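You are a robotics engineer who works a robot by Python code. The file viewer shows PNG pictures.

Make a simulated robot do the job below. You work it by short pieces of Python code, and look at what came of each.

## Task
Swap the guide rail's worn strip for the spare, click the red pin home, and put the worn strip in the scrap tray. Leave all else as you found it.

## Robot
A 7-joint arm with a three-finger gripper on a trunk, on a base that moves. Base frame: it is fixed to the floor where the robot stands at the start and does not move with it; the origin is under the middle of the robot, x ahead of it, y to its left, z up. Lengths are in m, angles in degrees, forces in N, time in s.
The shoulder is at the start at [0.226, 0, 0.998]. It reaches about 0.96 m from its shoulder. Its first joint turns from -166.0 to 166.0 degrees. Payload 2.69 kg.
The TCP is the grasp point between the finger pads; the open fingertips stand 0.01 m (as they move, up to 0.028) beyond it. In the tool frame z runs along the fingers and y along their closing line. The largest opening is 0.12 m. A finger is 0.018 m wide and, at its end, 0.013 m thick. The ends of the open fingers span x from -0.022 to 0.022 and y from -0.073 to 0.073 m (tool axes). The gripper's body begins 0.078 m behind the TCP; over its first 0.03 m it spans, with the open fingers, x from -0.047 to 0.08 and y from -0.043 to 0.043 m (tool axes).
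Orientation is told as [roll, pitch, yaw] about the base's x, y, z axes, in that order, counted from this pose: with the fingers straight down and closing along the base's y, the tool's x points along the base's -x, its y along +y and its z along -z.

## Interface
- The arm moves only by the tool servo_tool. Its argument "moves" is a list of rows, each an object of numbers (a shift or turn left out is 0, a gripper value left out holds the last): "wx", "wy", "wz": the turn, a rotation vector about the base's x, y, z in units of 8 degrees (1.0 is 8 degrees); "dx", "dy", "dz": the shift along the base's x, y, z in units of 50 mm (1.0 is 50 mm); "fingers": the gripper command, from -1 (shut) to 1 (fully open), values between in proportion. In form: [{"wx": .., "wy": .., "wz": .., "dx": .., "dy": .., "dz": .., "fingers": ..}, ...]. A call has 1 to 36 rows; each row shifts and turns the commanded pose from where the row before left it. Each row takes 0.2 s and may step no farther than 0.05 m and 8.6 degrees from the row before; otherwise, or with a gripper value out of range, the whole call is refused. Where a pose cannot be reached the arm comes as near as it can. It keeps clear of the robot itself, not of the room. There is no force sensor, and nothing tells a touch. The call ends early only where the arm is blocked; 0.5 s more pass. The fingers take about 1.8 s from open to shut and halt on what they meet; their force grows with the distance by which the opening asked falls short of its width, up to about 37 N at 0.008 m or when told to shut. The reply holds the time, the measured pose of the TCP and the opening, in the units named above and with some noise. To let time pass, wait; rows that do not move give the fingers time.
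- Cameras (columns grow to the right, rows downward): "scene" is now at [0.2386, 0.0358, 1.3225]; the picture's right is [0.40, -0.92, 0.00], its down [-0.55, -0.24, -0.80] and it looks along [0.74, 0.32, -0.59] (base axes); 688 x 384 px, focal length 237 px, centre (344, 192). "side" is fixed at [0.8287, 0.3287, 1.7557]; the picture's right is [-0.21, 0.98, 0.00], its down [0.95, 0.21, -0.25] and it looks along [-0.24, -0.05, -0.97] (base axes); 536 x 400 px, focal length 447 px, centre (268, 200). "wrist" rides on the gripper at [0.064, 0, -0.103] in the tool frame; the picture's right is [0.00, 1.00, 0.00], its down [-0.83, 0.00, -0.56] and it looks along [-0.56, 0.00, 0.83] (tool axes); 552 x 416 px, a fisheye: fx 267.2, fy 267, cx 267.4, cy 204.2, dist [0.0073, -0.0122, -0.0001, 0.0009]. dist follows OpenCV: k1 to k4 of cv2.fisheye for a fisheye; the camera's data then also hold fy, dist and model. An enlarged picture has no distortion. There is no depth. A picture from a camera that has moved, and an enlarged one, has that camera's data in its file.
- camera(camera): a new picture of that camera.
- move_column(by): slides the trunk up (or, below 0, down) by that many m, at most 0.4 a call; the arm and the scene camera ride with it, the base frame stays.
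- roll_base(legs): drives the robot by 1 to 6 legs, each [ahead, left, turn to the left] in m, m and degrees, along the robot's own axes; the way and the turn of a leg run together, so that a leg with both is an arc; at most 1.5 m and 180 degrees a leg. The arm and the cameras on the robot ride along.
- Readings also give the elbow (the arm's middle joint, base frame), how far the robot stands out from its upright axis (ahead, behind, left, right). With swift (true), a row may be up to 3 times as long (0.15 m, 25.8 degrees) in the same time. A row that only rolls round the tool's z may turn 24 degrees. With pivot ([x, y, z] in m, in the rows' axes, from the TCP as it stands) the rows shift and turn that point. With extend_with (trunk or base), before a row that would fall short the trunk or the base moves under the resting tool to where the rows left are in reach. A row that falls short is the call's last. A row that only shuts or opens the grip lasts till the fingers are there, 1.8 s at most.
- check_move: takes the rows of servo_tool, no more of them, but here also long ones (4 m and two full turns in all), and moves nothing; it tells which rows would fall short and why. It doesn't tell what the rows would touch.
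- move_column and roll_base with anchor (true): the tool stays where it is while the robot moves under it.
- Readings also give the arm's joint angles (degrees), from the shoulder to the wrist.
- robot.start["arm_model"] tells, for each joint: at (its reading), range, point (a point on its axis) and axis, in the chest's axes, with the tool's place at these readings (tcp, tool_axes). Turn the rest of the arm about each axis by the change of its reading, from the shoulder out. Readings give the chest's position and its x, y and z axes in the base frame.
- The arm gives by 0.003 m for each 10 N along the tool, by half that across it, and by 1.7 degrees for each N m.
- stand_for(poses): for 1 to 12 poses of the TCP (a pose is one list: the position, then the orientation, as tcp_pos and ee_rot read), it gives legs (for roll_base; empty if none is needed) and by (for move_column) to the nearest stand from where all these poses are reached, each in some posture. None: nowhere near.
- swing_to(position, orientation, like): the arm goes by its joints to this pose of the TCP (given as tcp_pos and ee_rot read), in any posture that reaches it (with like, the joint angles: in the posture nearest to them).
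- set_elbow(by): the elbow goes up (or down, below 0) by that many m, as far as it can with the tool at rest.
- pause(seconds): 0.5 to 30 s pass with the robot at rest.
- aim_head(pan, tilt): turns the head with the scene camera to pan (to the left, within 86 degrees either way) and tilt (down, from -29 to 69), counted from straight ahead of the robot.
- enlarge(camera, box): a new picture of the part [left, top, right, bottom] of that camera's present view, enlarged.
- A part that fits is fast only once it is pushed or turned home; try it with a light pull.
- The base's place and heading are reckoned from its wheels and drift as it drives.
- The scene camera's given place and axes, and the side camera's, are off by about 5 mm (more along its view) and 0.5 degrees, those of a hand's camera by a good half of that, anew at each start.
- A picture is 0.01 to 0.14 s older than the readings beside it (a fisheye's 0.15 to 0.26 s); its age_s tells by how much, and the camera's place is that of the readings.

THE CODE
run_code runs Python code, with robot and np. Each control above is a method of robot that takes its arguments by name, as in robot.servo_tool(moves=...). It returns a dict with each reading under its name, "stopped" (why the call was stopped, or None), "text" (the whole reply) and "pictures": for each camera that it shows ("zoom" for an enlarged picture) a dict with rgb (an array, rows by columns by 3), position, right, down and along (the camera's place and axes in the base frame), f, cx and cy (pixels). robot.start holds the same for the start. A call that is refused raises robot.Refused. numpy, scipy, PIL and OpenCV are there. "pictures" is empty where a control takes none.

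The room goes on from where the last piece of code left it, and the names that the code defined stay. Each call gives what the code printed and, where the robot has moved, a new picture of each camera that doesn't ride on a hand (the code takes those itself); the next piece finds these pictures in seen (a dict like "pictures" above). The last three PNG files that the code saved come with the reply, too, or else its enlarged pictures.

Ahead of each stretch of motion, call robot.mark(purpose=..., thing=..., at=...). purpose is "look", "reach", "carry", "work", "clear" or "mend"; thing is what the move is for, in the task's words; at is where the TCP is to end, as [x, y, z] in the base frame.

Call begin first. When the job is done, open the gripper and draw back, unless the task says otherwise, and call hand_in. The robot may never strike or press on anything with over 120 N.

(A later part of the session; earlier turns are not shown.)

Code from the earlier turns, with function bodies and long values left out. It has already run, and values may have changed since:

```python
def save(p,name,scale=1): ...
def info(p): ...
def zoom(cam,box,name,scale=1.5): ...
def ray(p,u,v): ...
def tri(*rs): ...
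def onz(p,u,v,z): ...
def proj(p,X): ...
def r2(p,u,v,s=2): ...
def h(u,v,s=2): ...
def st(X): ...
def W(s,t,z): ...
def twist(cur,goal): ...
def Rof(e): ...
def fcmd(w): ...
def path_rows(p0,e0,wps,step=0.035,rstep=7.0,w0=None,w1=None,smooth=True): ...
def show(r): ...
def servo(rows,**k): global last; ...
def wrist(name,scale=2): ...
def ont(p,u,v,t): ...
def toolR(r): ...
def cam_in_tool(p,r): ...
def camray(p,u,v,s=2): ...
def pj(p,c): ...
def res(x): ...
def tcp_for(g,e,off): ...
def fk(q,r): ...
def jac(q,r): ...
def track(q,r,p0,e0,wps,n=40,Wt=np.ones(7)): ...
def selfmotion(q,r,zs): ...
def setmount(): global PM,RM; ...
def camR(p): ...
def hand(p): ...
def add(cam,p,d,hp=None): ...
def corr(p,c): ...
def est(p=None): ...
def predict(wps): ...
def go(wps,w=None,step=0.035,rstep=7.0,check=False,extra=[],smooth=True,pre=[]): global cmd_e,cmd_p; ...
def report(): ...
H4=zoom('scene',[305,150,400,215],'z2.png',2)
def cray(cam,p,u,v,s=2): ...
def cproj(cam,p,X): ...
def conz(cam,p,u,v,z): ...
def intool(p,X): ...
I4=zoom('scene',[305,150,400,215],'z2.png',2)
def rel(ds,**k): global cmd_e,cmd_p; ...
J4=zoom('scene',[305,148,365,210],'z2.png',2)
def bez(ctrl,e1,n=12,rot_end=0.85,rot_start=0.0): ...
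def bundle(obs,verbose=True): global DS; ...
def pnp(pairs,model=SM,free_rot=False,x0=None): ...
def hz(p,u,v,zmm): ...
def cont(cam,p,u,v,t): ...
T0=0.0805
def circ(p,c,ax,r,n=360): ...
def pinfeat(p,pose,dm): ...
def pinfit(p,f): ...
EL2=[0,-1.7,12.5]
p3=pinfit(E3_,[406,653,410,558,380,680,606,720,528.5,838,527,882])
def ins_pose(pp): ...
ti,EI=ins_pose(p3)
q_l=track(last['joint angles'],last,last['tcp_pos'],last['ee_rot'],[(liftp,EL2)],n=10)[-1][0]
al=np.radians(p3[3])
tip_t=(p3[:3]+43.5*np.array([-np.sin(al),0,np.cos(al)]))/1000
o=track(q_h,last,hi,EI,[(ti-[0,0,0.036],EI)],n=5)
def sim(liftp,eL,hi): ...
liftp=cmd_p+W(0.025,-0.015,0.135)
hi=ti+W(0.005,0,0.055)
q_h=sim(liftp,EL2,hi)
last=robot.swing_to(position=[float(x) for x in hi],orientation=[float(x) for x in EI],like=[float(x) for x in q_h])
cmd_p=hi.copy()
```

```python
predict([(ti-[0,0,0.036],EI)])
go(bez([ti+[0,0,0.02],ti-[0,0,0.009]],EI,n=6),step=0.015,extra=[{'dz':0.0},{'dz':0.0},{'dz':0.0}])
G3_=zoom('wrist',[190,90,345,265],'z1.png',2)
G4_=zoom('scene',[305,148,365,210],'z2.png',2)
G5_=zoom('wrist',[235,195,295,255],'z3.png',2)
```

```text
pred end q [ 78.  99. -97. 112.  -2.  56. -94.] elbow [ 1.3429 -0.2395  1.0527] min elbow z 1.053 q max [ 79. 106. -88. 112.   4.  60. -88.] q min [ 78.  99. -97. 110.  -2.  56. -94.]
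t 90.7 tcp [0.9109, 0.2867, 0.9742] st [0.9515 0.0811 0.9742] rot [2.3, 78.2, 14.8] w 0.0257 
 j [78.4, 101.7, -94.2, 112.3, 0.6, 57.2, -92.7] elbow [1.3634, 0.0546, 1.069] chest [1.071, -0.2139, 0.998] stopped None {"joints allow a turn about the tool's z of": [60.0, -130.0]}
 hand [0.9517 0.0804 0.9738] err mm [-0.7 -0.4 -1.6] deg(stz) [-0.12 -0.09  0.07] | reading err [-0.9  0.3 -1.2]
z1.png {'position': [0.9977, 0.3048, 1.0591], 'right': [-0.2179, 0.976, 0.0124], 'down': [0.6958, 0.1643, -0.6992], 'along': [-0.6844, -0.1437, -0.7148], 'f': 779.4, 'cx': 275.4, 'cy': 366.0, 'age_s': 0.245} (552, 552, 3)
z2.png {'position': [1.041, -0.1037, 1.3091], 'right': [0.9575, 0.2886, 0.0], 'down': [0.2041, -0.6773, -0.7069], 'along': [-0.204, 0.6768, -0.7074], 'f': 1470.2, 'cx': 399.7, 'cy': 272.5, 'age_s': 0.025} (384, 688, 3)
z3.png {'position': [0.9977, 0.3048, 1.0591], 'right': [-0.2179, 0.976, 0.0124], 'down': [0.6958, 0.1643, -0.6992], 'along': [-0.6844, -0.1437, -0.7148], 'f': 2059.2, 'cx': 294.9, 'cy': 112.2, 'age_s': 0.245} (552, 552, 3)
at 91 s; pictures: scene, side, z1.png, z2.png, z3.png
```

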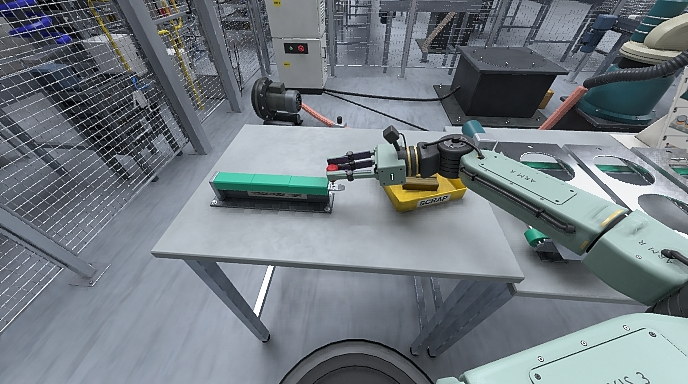

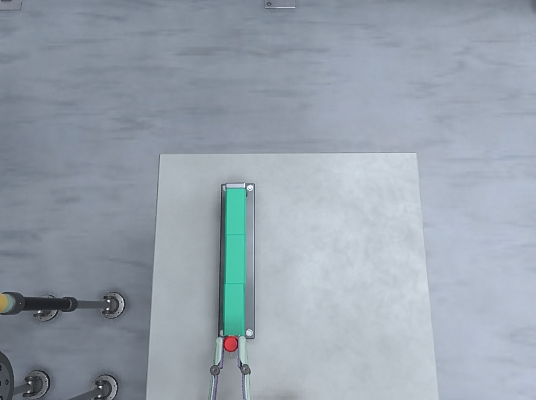

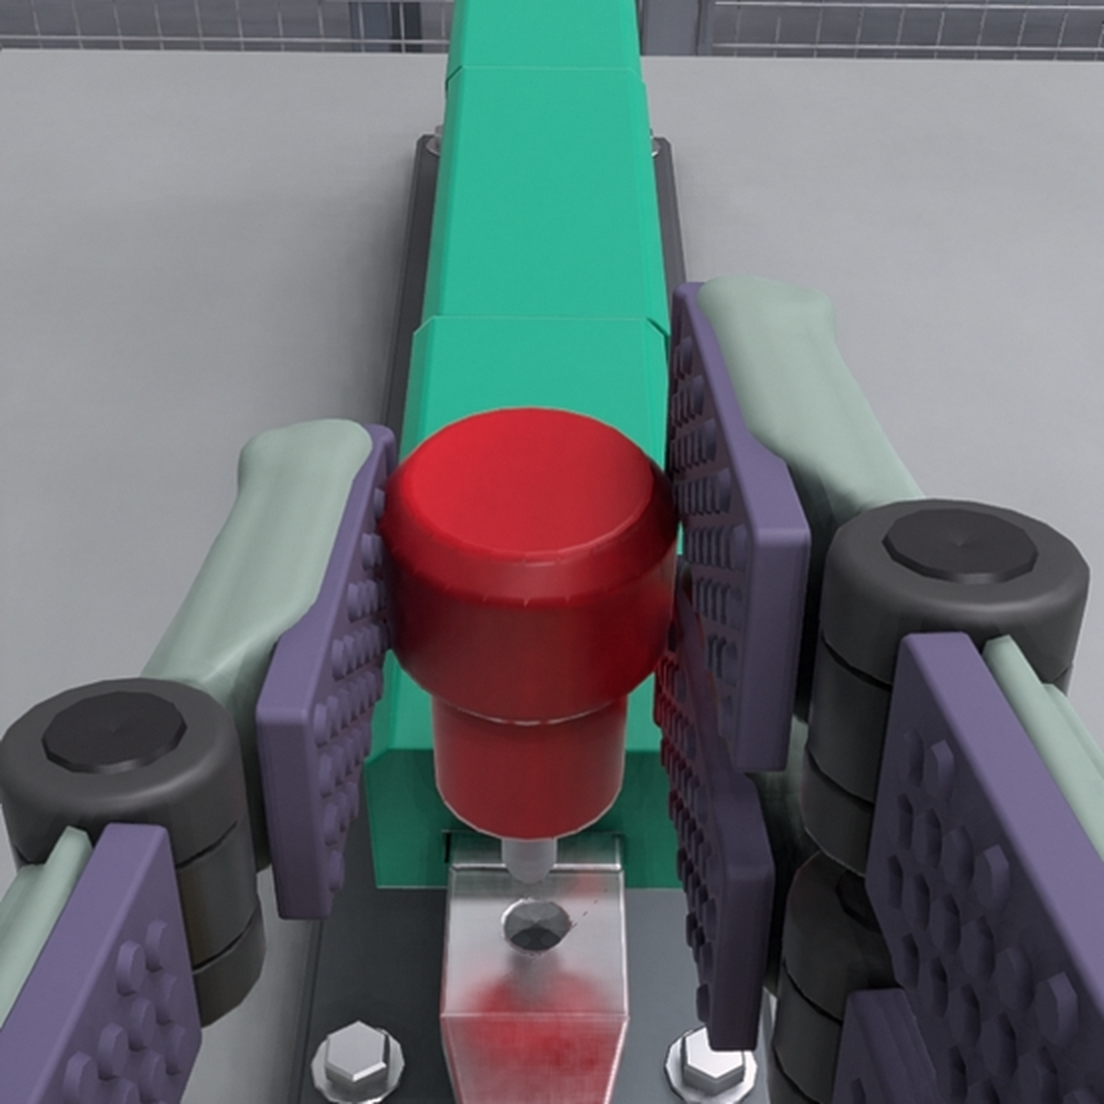

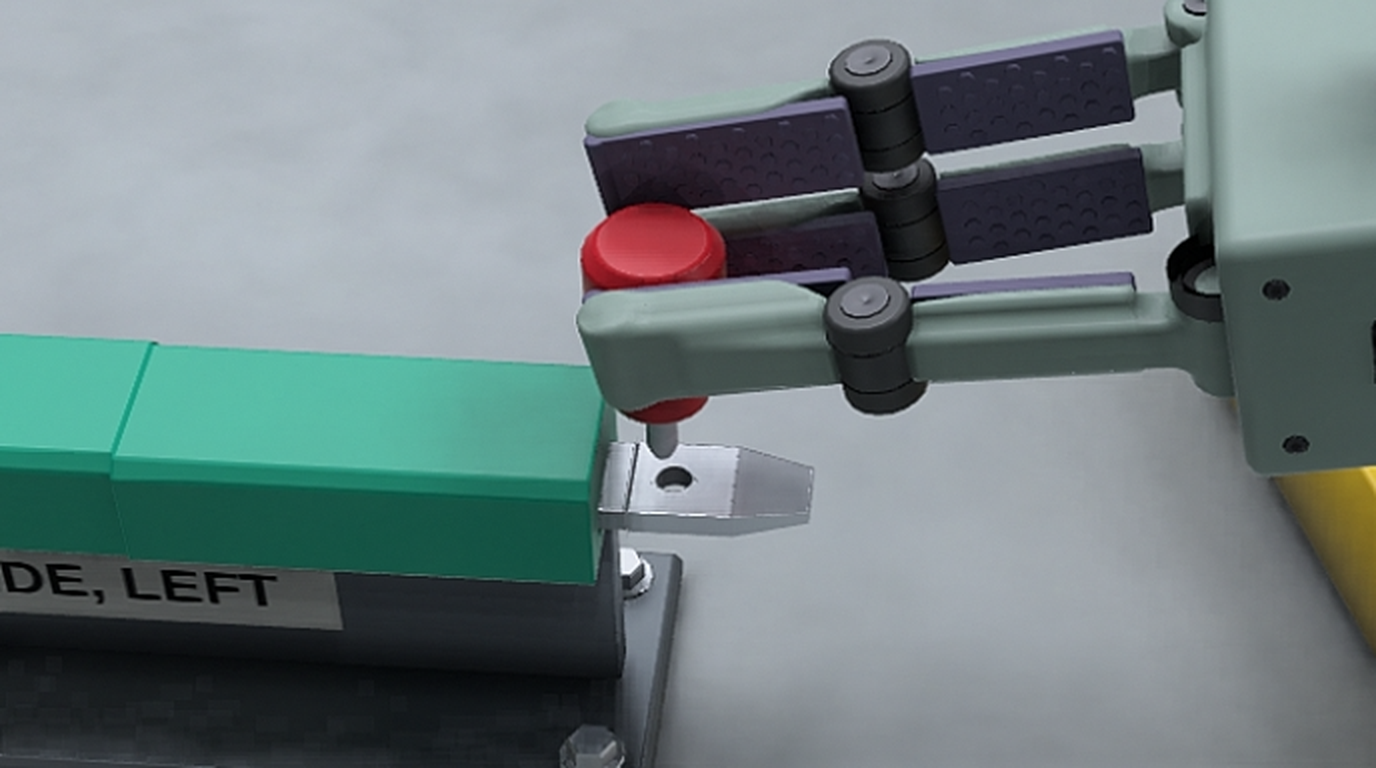

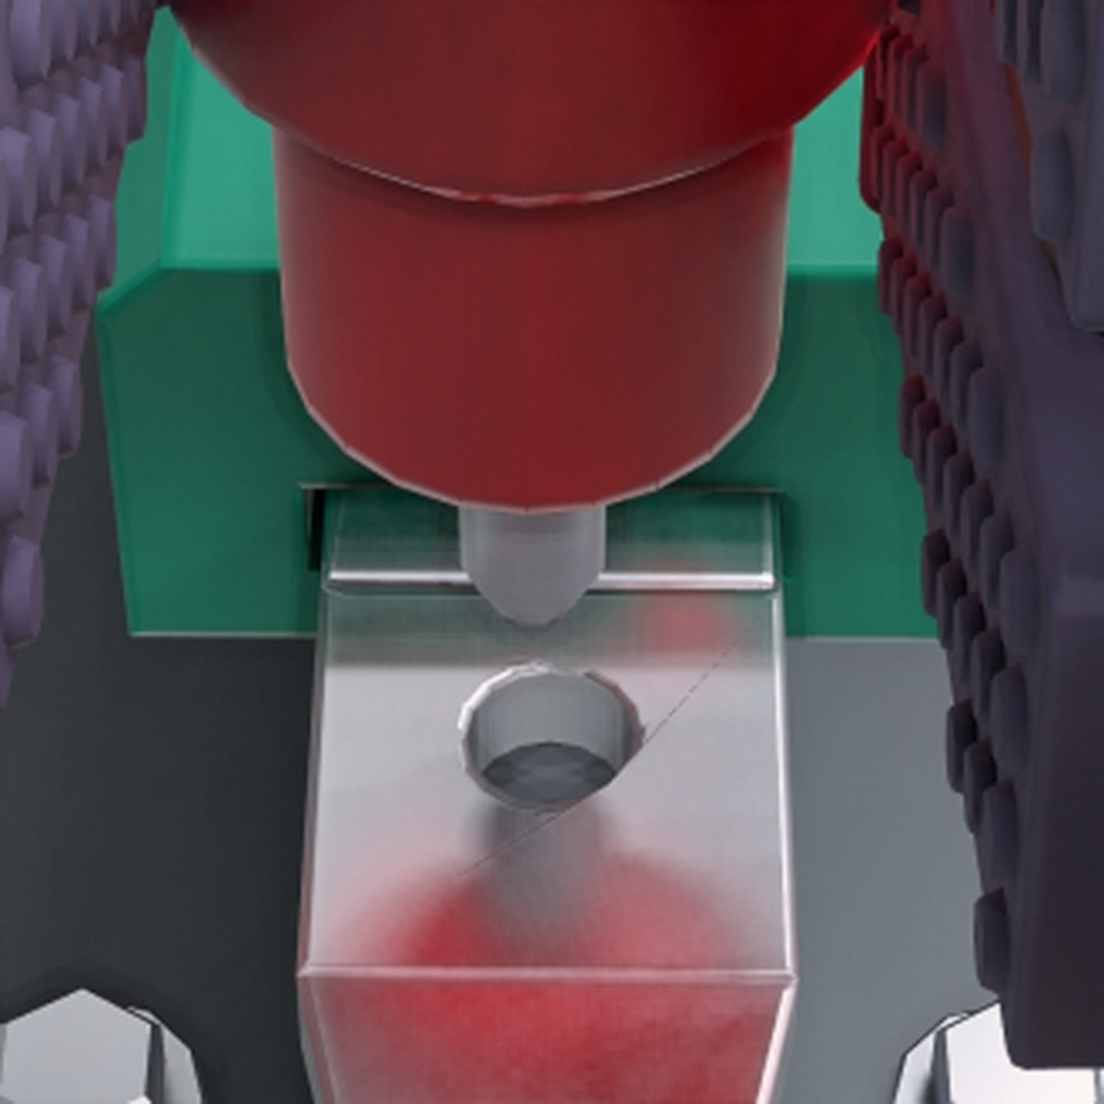

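```python
hole=cont('c',G4_,674,479,T0);tip=cont('c',G4_,662.5,455,T0-0.0007);sh=cont('c',G4_,662.5,432,T0-0.0007);top=cont('c',G4_,652,239,T0-0.0005)
print('hole',hole,'tip',tip,'shank',sh,'top',top)
print('ref: hole',cont('c',J4,674,478,T0),'tip',cont('c',J4,666.5,415,T0+0.0004),'shank',cont('c',J4,666,392,T0+0.0004),'top',cont('c',J4,657,194,T0+0.0002))
print('home: top',cont('c',H4,463,308,T0),'tip',cont('c',H4,469,496,T0))
Xt,e1=tri(cray('w',G5_,535,607),cray('c',G4_,662.5,455));Xh,e2=tri(cray('w',G5_,550,736),cray('c',G4_,674,479));print(st(Xt-Xh)*1000,e1,e2)
```

```text
hole [935.98  80.5  920.3 ] tip [934.05  79.8  927.24] shank [934.27  79.8  933.31] top [934.05  80.   980.52]
ref: hole [936.01  80.5  920.71] tip [935.06  80.9  936.91] shank [935.17  80.9  942.82] top [935.26  80.7  990.43]
home: top [936.19  80.5  955.8 ] tip [935.65  80.5  903.7 ]
[-1.8365 -0.6286  6.7083] [0.0006606357491637177, 0.0006606357491637431] [0.0004796243763751739, 0.000479624376375146]
at 91 s; pictures: none, as the robot has not moved
```

```python
robot.mark(purpose='work',thing='red pin',at=(cmd_p+W(0.0017,0.0007,-0.025)).tolist())
rel([(1.2,0.5,-2),(0.5,0.2,-3),(0,0,0),(0,0,0)])
H4_=zoom('scene',[305,148,365,210],'z2.png',2)
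H5_=zoom('wrist',[235,195,295,255],'z3.png',2)
```

```text
t 91.6 tcp [0.9146, 0.2873, 0.9699] st [0.9552 0.0809 0.9699] rot [2.2, 78.2, 14.8] w 0.0257 
 j [78.5, 101.4, -94.6, 112.1, 0.2, 57.5, -93.0] elbow [1.3642, 0.0554, 1.069] chest [1.071, -0.2139, 0.998] stopped None {"joints allow a turn about the tool's z of": [70.0, -130.0]}
 hand [0.9536 0.08   0.9697] err mm [-0.5 -1.6 -0.7] deg(stz) [-0.14 -0.06  0.15] | reading err [ 1.2 -0.6 -0.5]
z2.png {'position': [1.041, -0.1037, 1.3091], 'right': [0.9575, 0.2886, 0.0], 'down': [0.2041, -0.6772, -0.7069], 'along': [-0.204, 0.6768, -0.7073], 'f': 1470.2, 'cx': 399.7, 'cy': 272.5, 'age_s': 0.023} (384, 688, 3)
z3.png {'position': [0.9997, 0.3049, 1.055], 'right': [-0.2192, 0.9756, 0.0121], 'down': [0.6952, 0.1648, -0.6996], 'along': [-0.6845, -0.145, -0.7145], 'f': 2059.2, 'cx': 294.9, 'cy': 112.2, 'age_s': 0.243} (552, 552, 3)
at 92 s; pictures: scene, side, z2.png, z3.png
```

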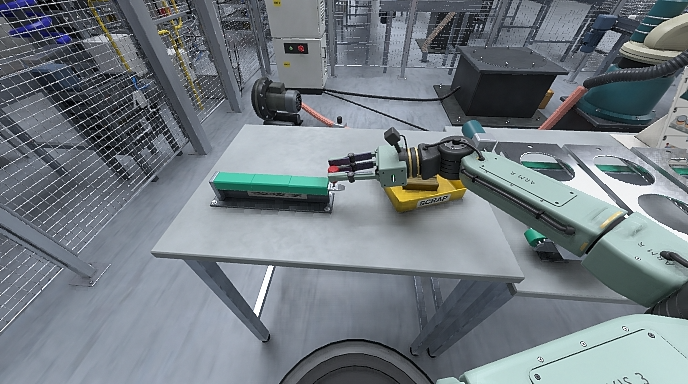

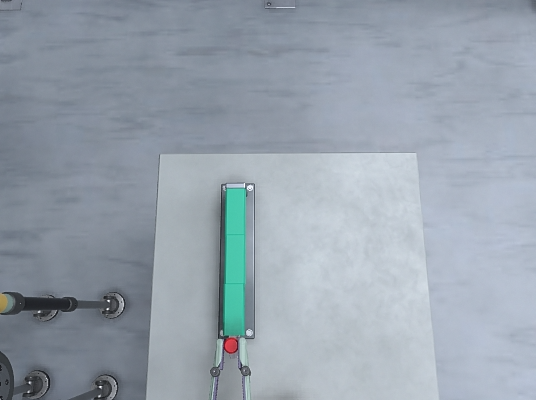

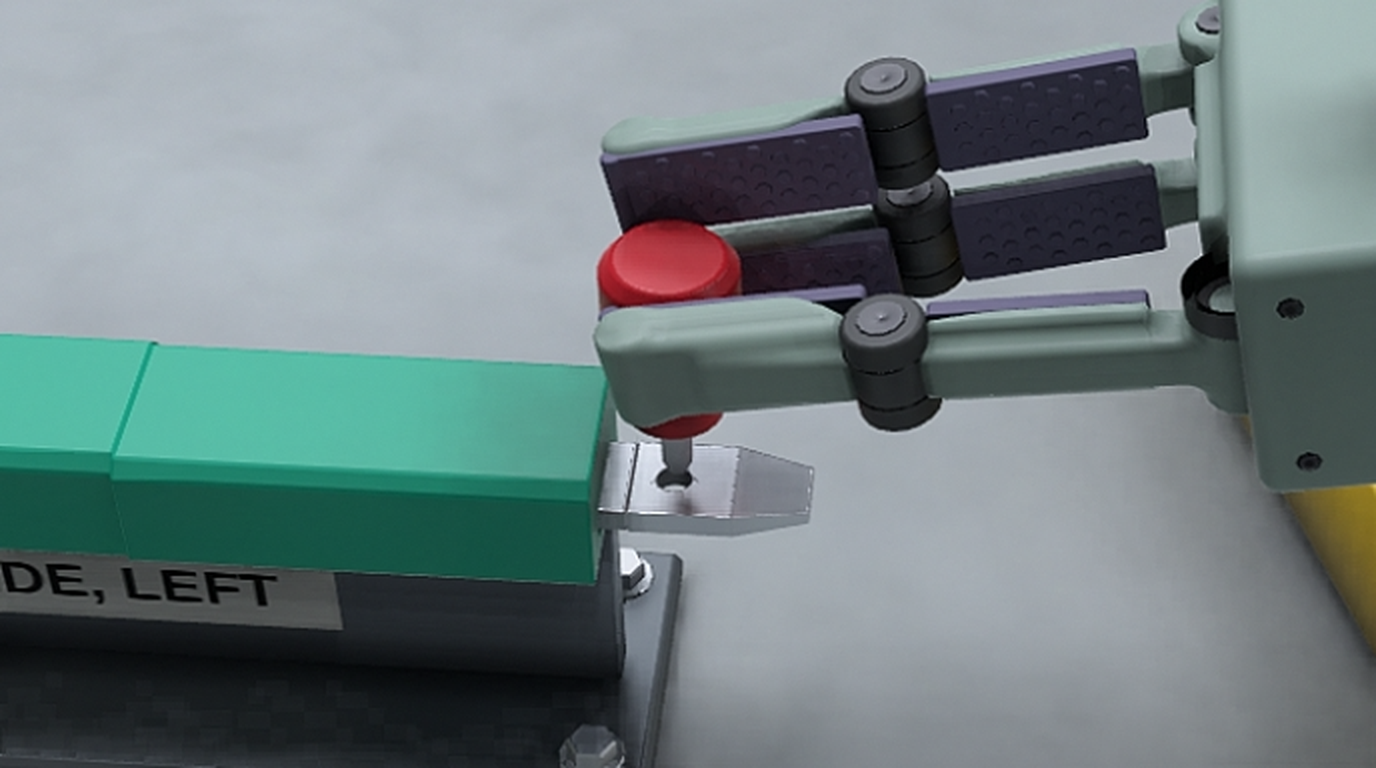

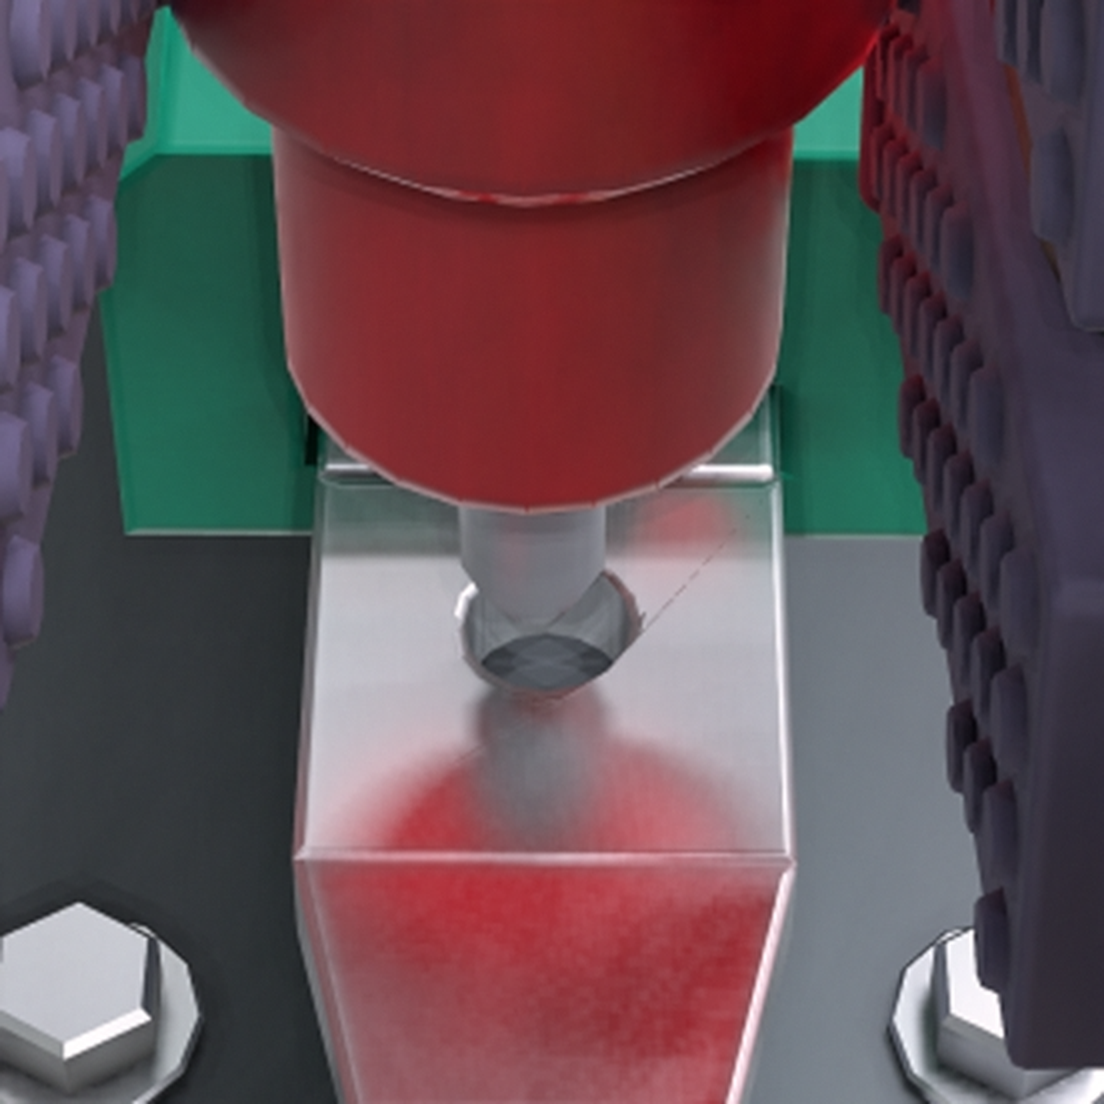

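```python
rel([(-0.4,0.3,-3),(0,0,-4),(0,0,-4),(0,0,-3.5),(0,0,-2.5),(0,0,-2),(0,0,-1.5),(0,0,-1),(0,0,0),(0,0,0)])
I3_=zoom('wrist',[190,90,345,265],'z1.png',2)
I4_=zoom('scene',[305,150,400,215],'z2.png',2)
I5_=zoom('wrist',[235,195,295,255],'z3.png',2)
```

```text
t 93.7 tcp [0.9125, 0.2877, 0.9521] st [0.9533 0.0817 0.9521] rot [2.0, 78.5, 14.7] w 0.0257 
 j [78.0, 99.3, -96.3, 111.9, -1.3, 57.1, -94.1] elbow [1.3623, 0.0608, 1.0558] chest [1.0712, -0.2144, 0.9981] stopped None {"joints allow a turn about the tool's z of": [80.0, -130.0]}
 hand [0.9524 0.0813 0.9513] err mm [-1.3 -0.5  2.4] deg(stz) [-0.15  0.35  0.16] | reading err [-0.4 -0.1  3.2]
z1.png {'position': [0.9988, 0.3061, 1.0359], 'right': [-0.2193, 0.9756, 0.0119], 'down': [0.6904, 0.1638, -0.7047], 'along': [-0.6894, -0.1463, -0.7094], 'f': 779.4, 'cx': 275.4, 'cy': 366.0, 'age_s': 0.239} (552, 552, 3)
z2.png {'position': [1.0413, -0.1044, 1.3093], 'right': [0.9575, 0.2886, 0.0], 'down': [0.204, -0.6768, -0.7074], 'along': [-0.2042, 0.6773, -0.7068], 'f': 1402.4, 'cx': 293.8, 'cy': 248.1, 'age_s': 0.019} (384, 688, 3)
z3.png {'position': [0.9988, 0.3061, 1.0359], 'right': [-0.2193, 0.9756, 0.0119], 'down': [0.6904, 0.1638, -0.7047], 'along': [-0.6894, -0.1463, -0.7094], 'f': 2059.2, 'cx': 294.9, 'cy': 112.2, 'age_s': 0.239} (552, 552, 3)
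at 94 s; pictures: scene, side, z1.png, z2.png, z3.png
```

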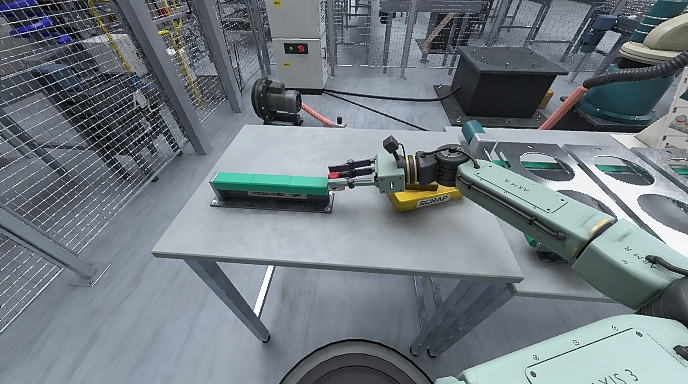

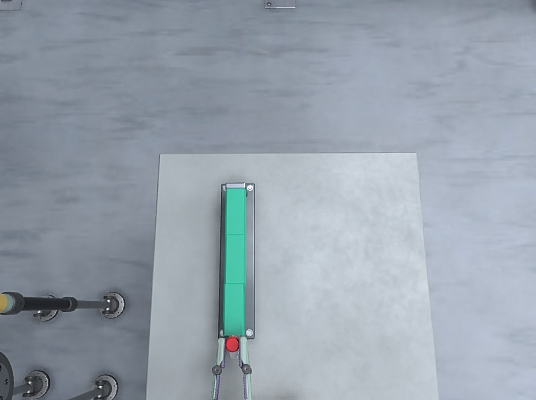

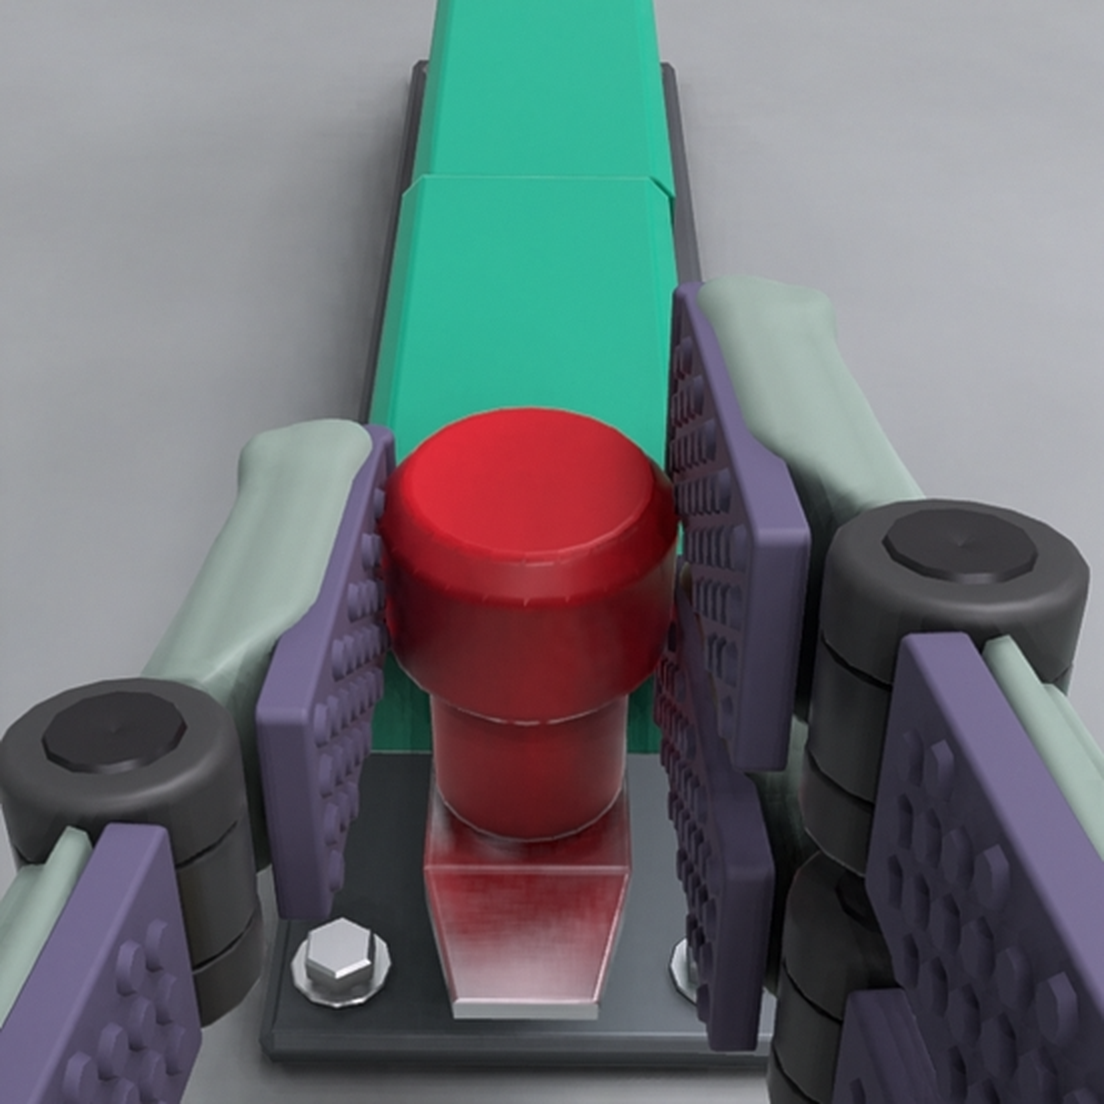

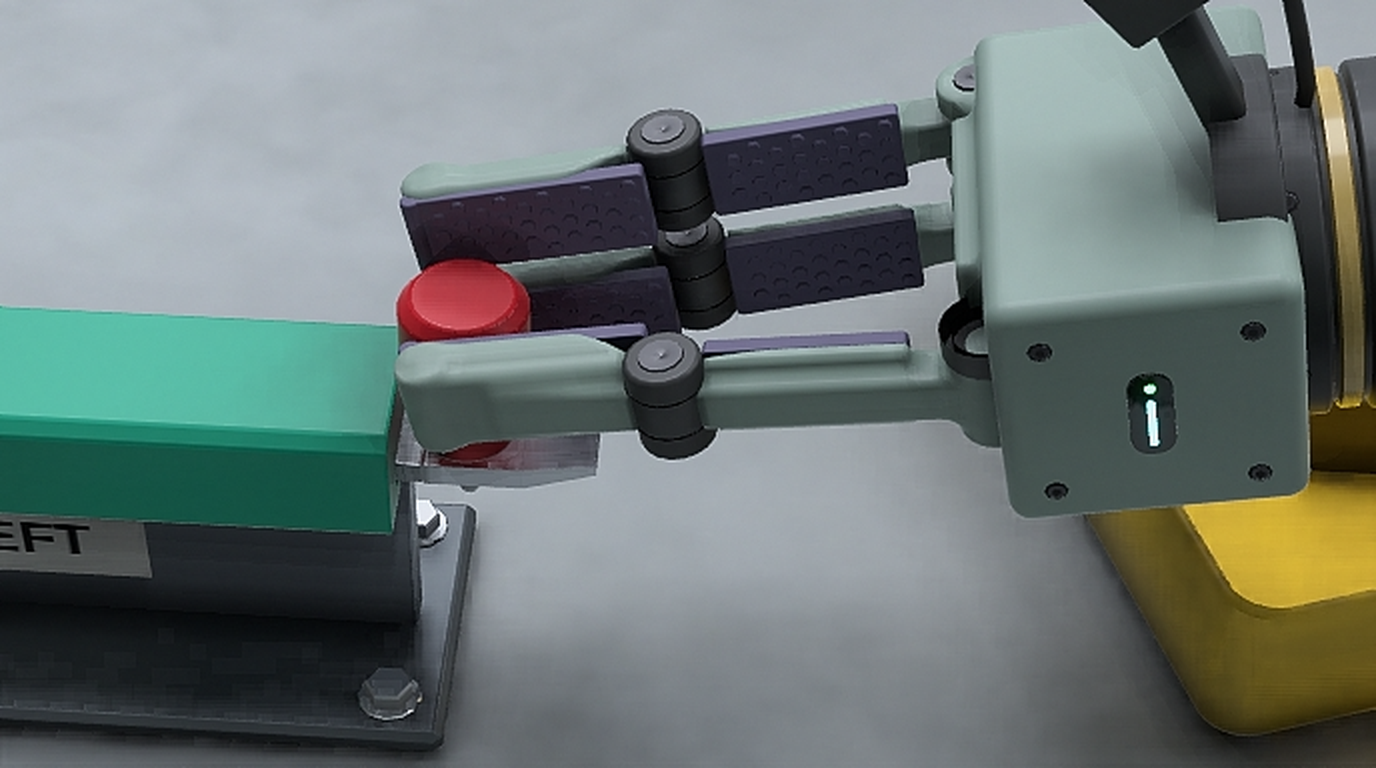

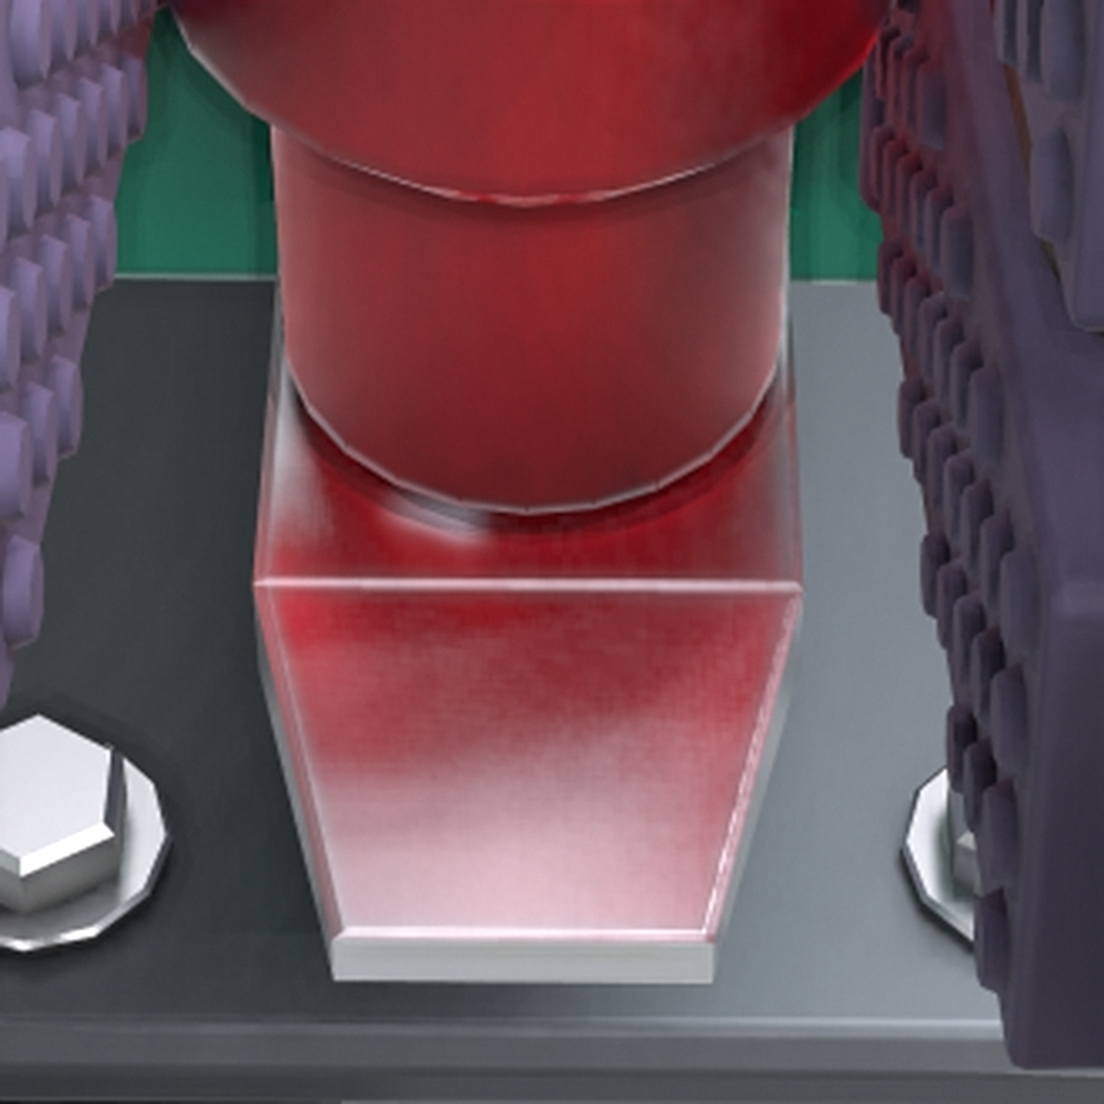

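```python
print('top',cont('c',I4_,464,299,T0),'rail',cont('c',I4_,527,474,T0-0.01),'| home',cont('c',I4,463,308,T0),cont('c',I4,527,479,T0-0.01))
rel([(0,0,-1),(0,0,-1),(0,0,-1),(0,0,0),(0,0,0)])
J3_=zoom('wrist',[190,90,345,265],'z1.png',2)
J4_=zoom('scene',[305,150,400,215],'z2.png',2)
J5_=zoom('wrist',[235,195,295,255],'z3.png',2)
```

```text
top [936.44  80.5  956.67] rail [949.04  70.5  919.43] | home [936.22  80.5  955.87] [949.05  70.5  919.59]
t 94.8 tcp [0.9144, 0.287, 0.9503] st [0.955  0.0806 0.9503] rot [3.3, 78.6, 15.5] w 0.0257 
 j [78.1, 99.0, -96.4, 112.0, -1.4, 56.8, -94.4] elbow [1.3608, 0.0586, 1.0493] chest [1.0705, -0.214, 0.9978] stopped None {"joints allow a turn about the tool's z of": [90.0, -130.0]}
 hand [0.9543 0.0803 0.9501] err mm [ 0.6 -1.5  4.2] deg(stz) [-0.06  0.51  0.03] | reading err [ 1.3 -1.2  4.4]
z1.png {'position': [1.0012, 0.3053, 1.0345], 'right': [-0.2171, 0.9761, 0.0134], 'down': [0.6885, 0.1628, -0.7066], 'along': [-0.692, -0.1441, -0.7074], 'f': 779.4, 'cx': 275.4, 'cy': 366.0, 'age_s': 0.237} (552, 552, 3)
z2.png {'position': [1.0413, -0.1046, 1.3094], 'right': [0.9575, 0.2886, 0.0], 'down': [0.2039, -0.6766, -0.7075], 'along': [-0.2042, 0.6774, -0.7067], 'f': 1402.4, 'cx': 293.8, 'cy': 248.1, 'age_s': 0.017} (384, 688, 3)
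z3.png {'position': [1.0012, 0.3053, 1.0345], 'right': [-0.2171, 0.9761, 0.0134], 'down': [0.6885, 0.1628, -0.7066], 'along': [-0.692, -0.1441, -0.7074], 'f': 2059.2, 'cx': 294.9, 'cy': 112.2, 'age_s': 0.237} (552, 552, 3)
at 95 s; pictures: scene, side, z1.png, z2.png, z3.png
```

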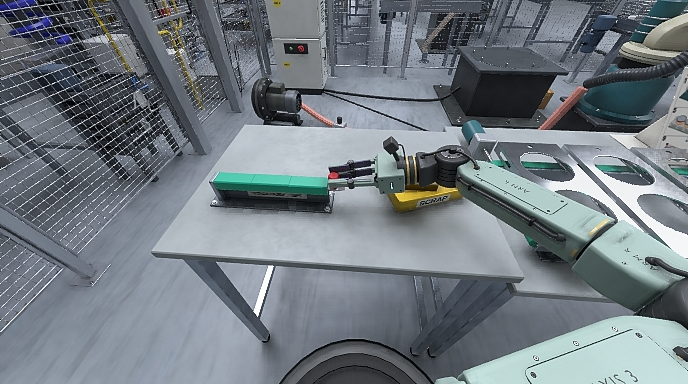

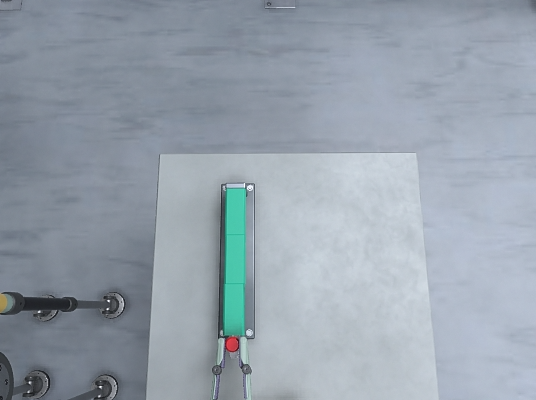

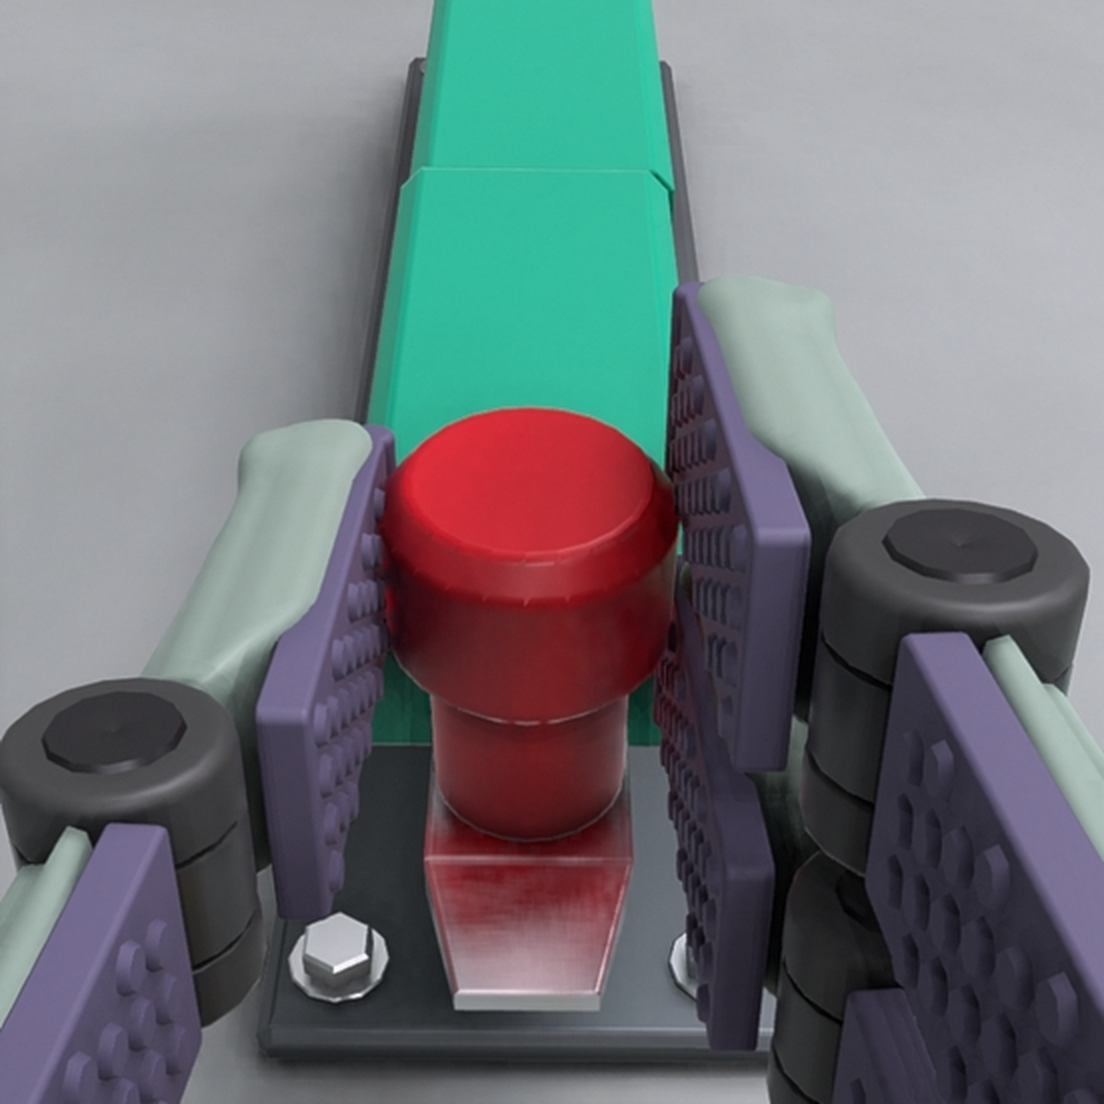

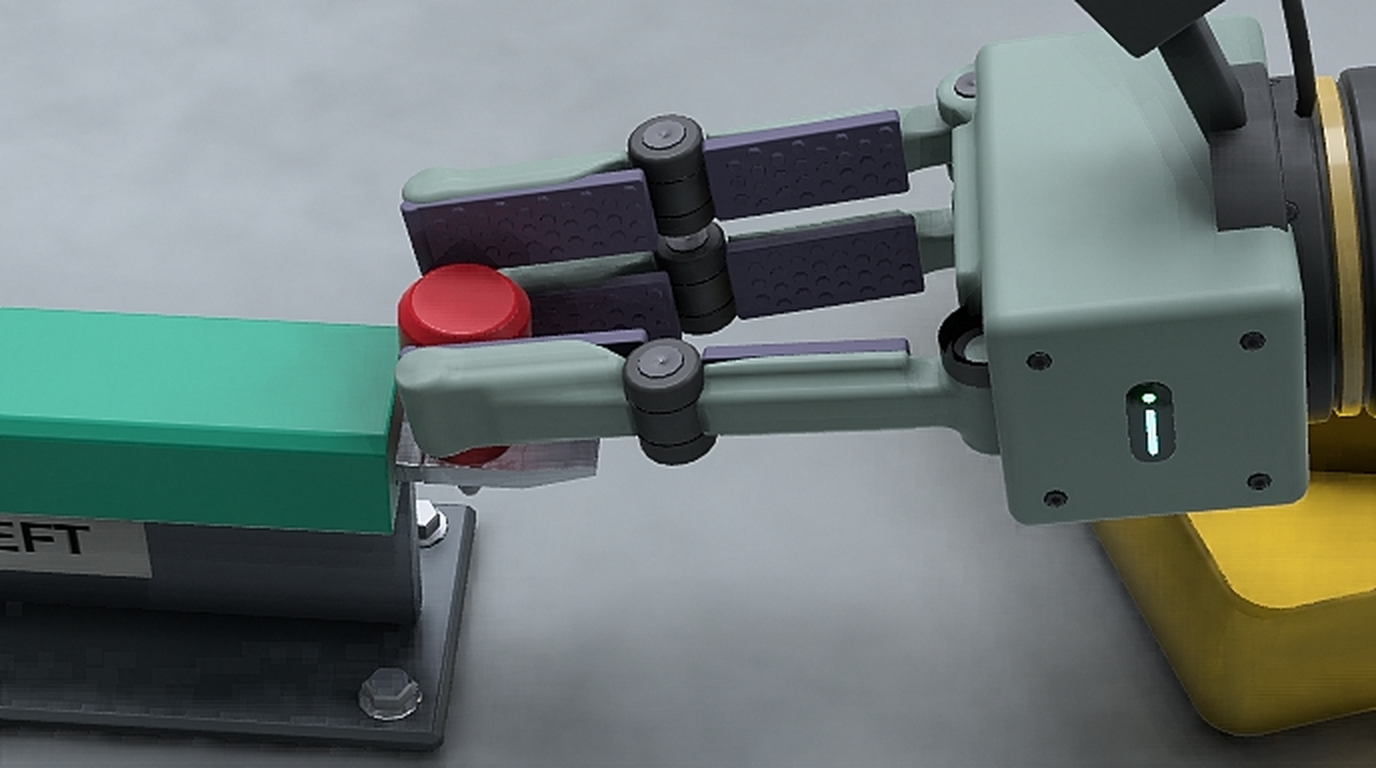

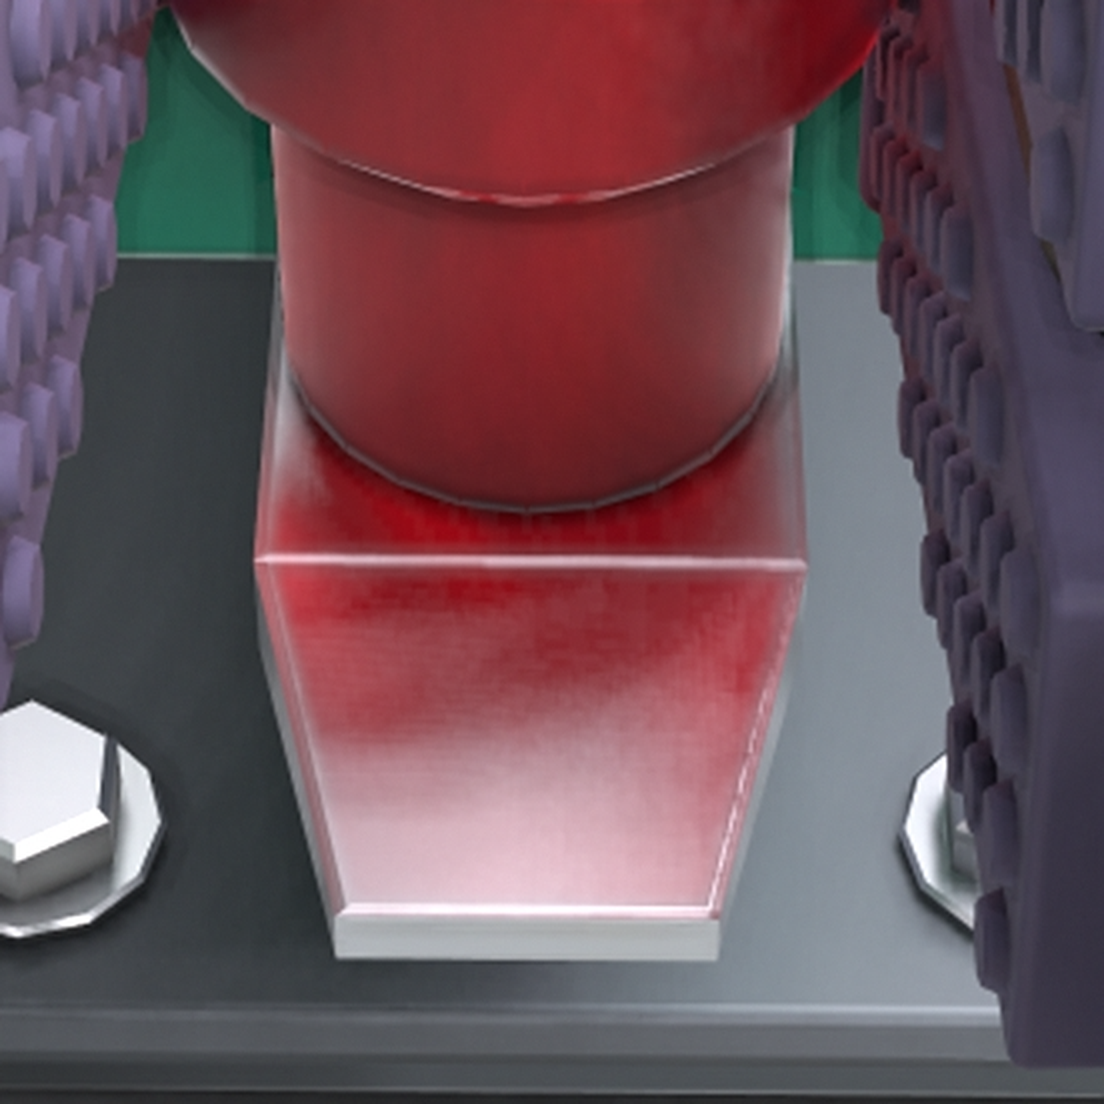

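```python
print('top',cont('c',J4_,464.5,303.5,T0),'rail',cont('c',J4_,527,474,T0-0.01),st(cmd_p))
rel([(0,0,2.5),(0,0,2.2),(0,0,1.0),(0,0,0.6),(0,0,0)])
K4_=zoom('scene',[305,150,400,215],'z2.png',2)
K5_=zoom('wrist',[235,195,295,255],'z3.png',2)
```

```text
top [936.44  80.5  955.57] rail [948.99  70.5  919.48] [0.9537 0.0818 0.9459]
t 95.9 tcp [0.9131, 0.2856, 0.9508] st [0.9534 0.0795 0.9508] rot [2.1, 78.0, 14.5] w 0.0257 
 j [78.1, 99.6, -96.1, 112.2, -1.7, 56.8, -93.7] elbow [1.3603, 0.0576, 1.0527] chest [1.0724, -0.2134, 0.9974] stopped None {"joints allow a turn about the tool's z of": [80.0, -130.0]}
 hand [0.9533 0.0827 0.951 ] err mm [-0.4  0.9 -1.2] deg(stz) [-0.18 -0.2   0.14] | reading err [-0.3 -2.3 -1.4]
z2.png {'position': [1.0412, -0.1035, 1.3089], 'right': [0.9575, 0.2885, -0.0001], 'down': [0.204, -0.6774, -0.7067], 'along': [-0.204, 0.6766, -0.7075], 'f': 1402.4, 'cx': 293.8, 'cy': 248.1, 'age_s': 0.014} (384, 688, 3)
z3.png {'position': [0.9986, 0.3075, 1.0365], 'right': [-0.2192, 0.9756, 0.0115], 'down': [0.697, 0.1647, -0.6979], 'along': [-0.6829, -0.145, -0.7161], 'f': 2059.2, 'cx': 294.9, 'cy': 112.2, 'age_s': 0.234} (552, 552, 3)
at 96 s; pictures: scene, side, z2.png, z3.png
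```

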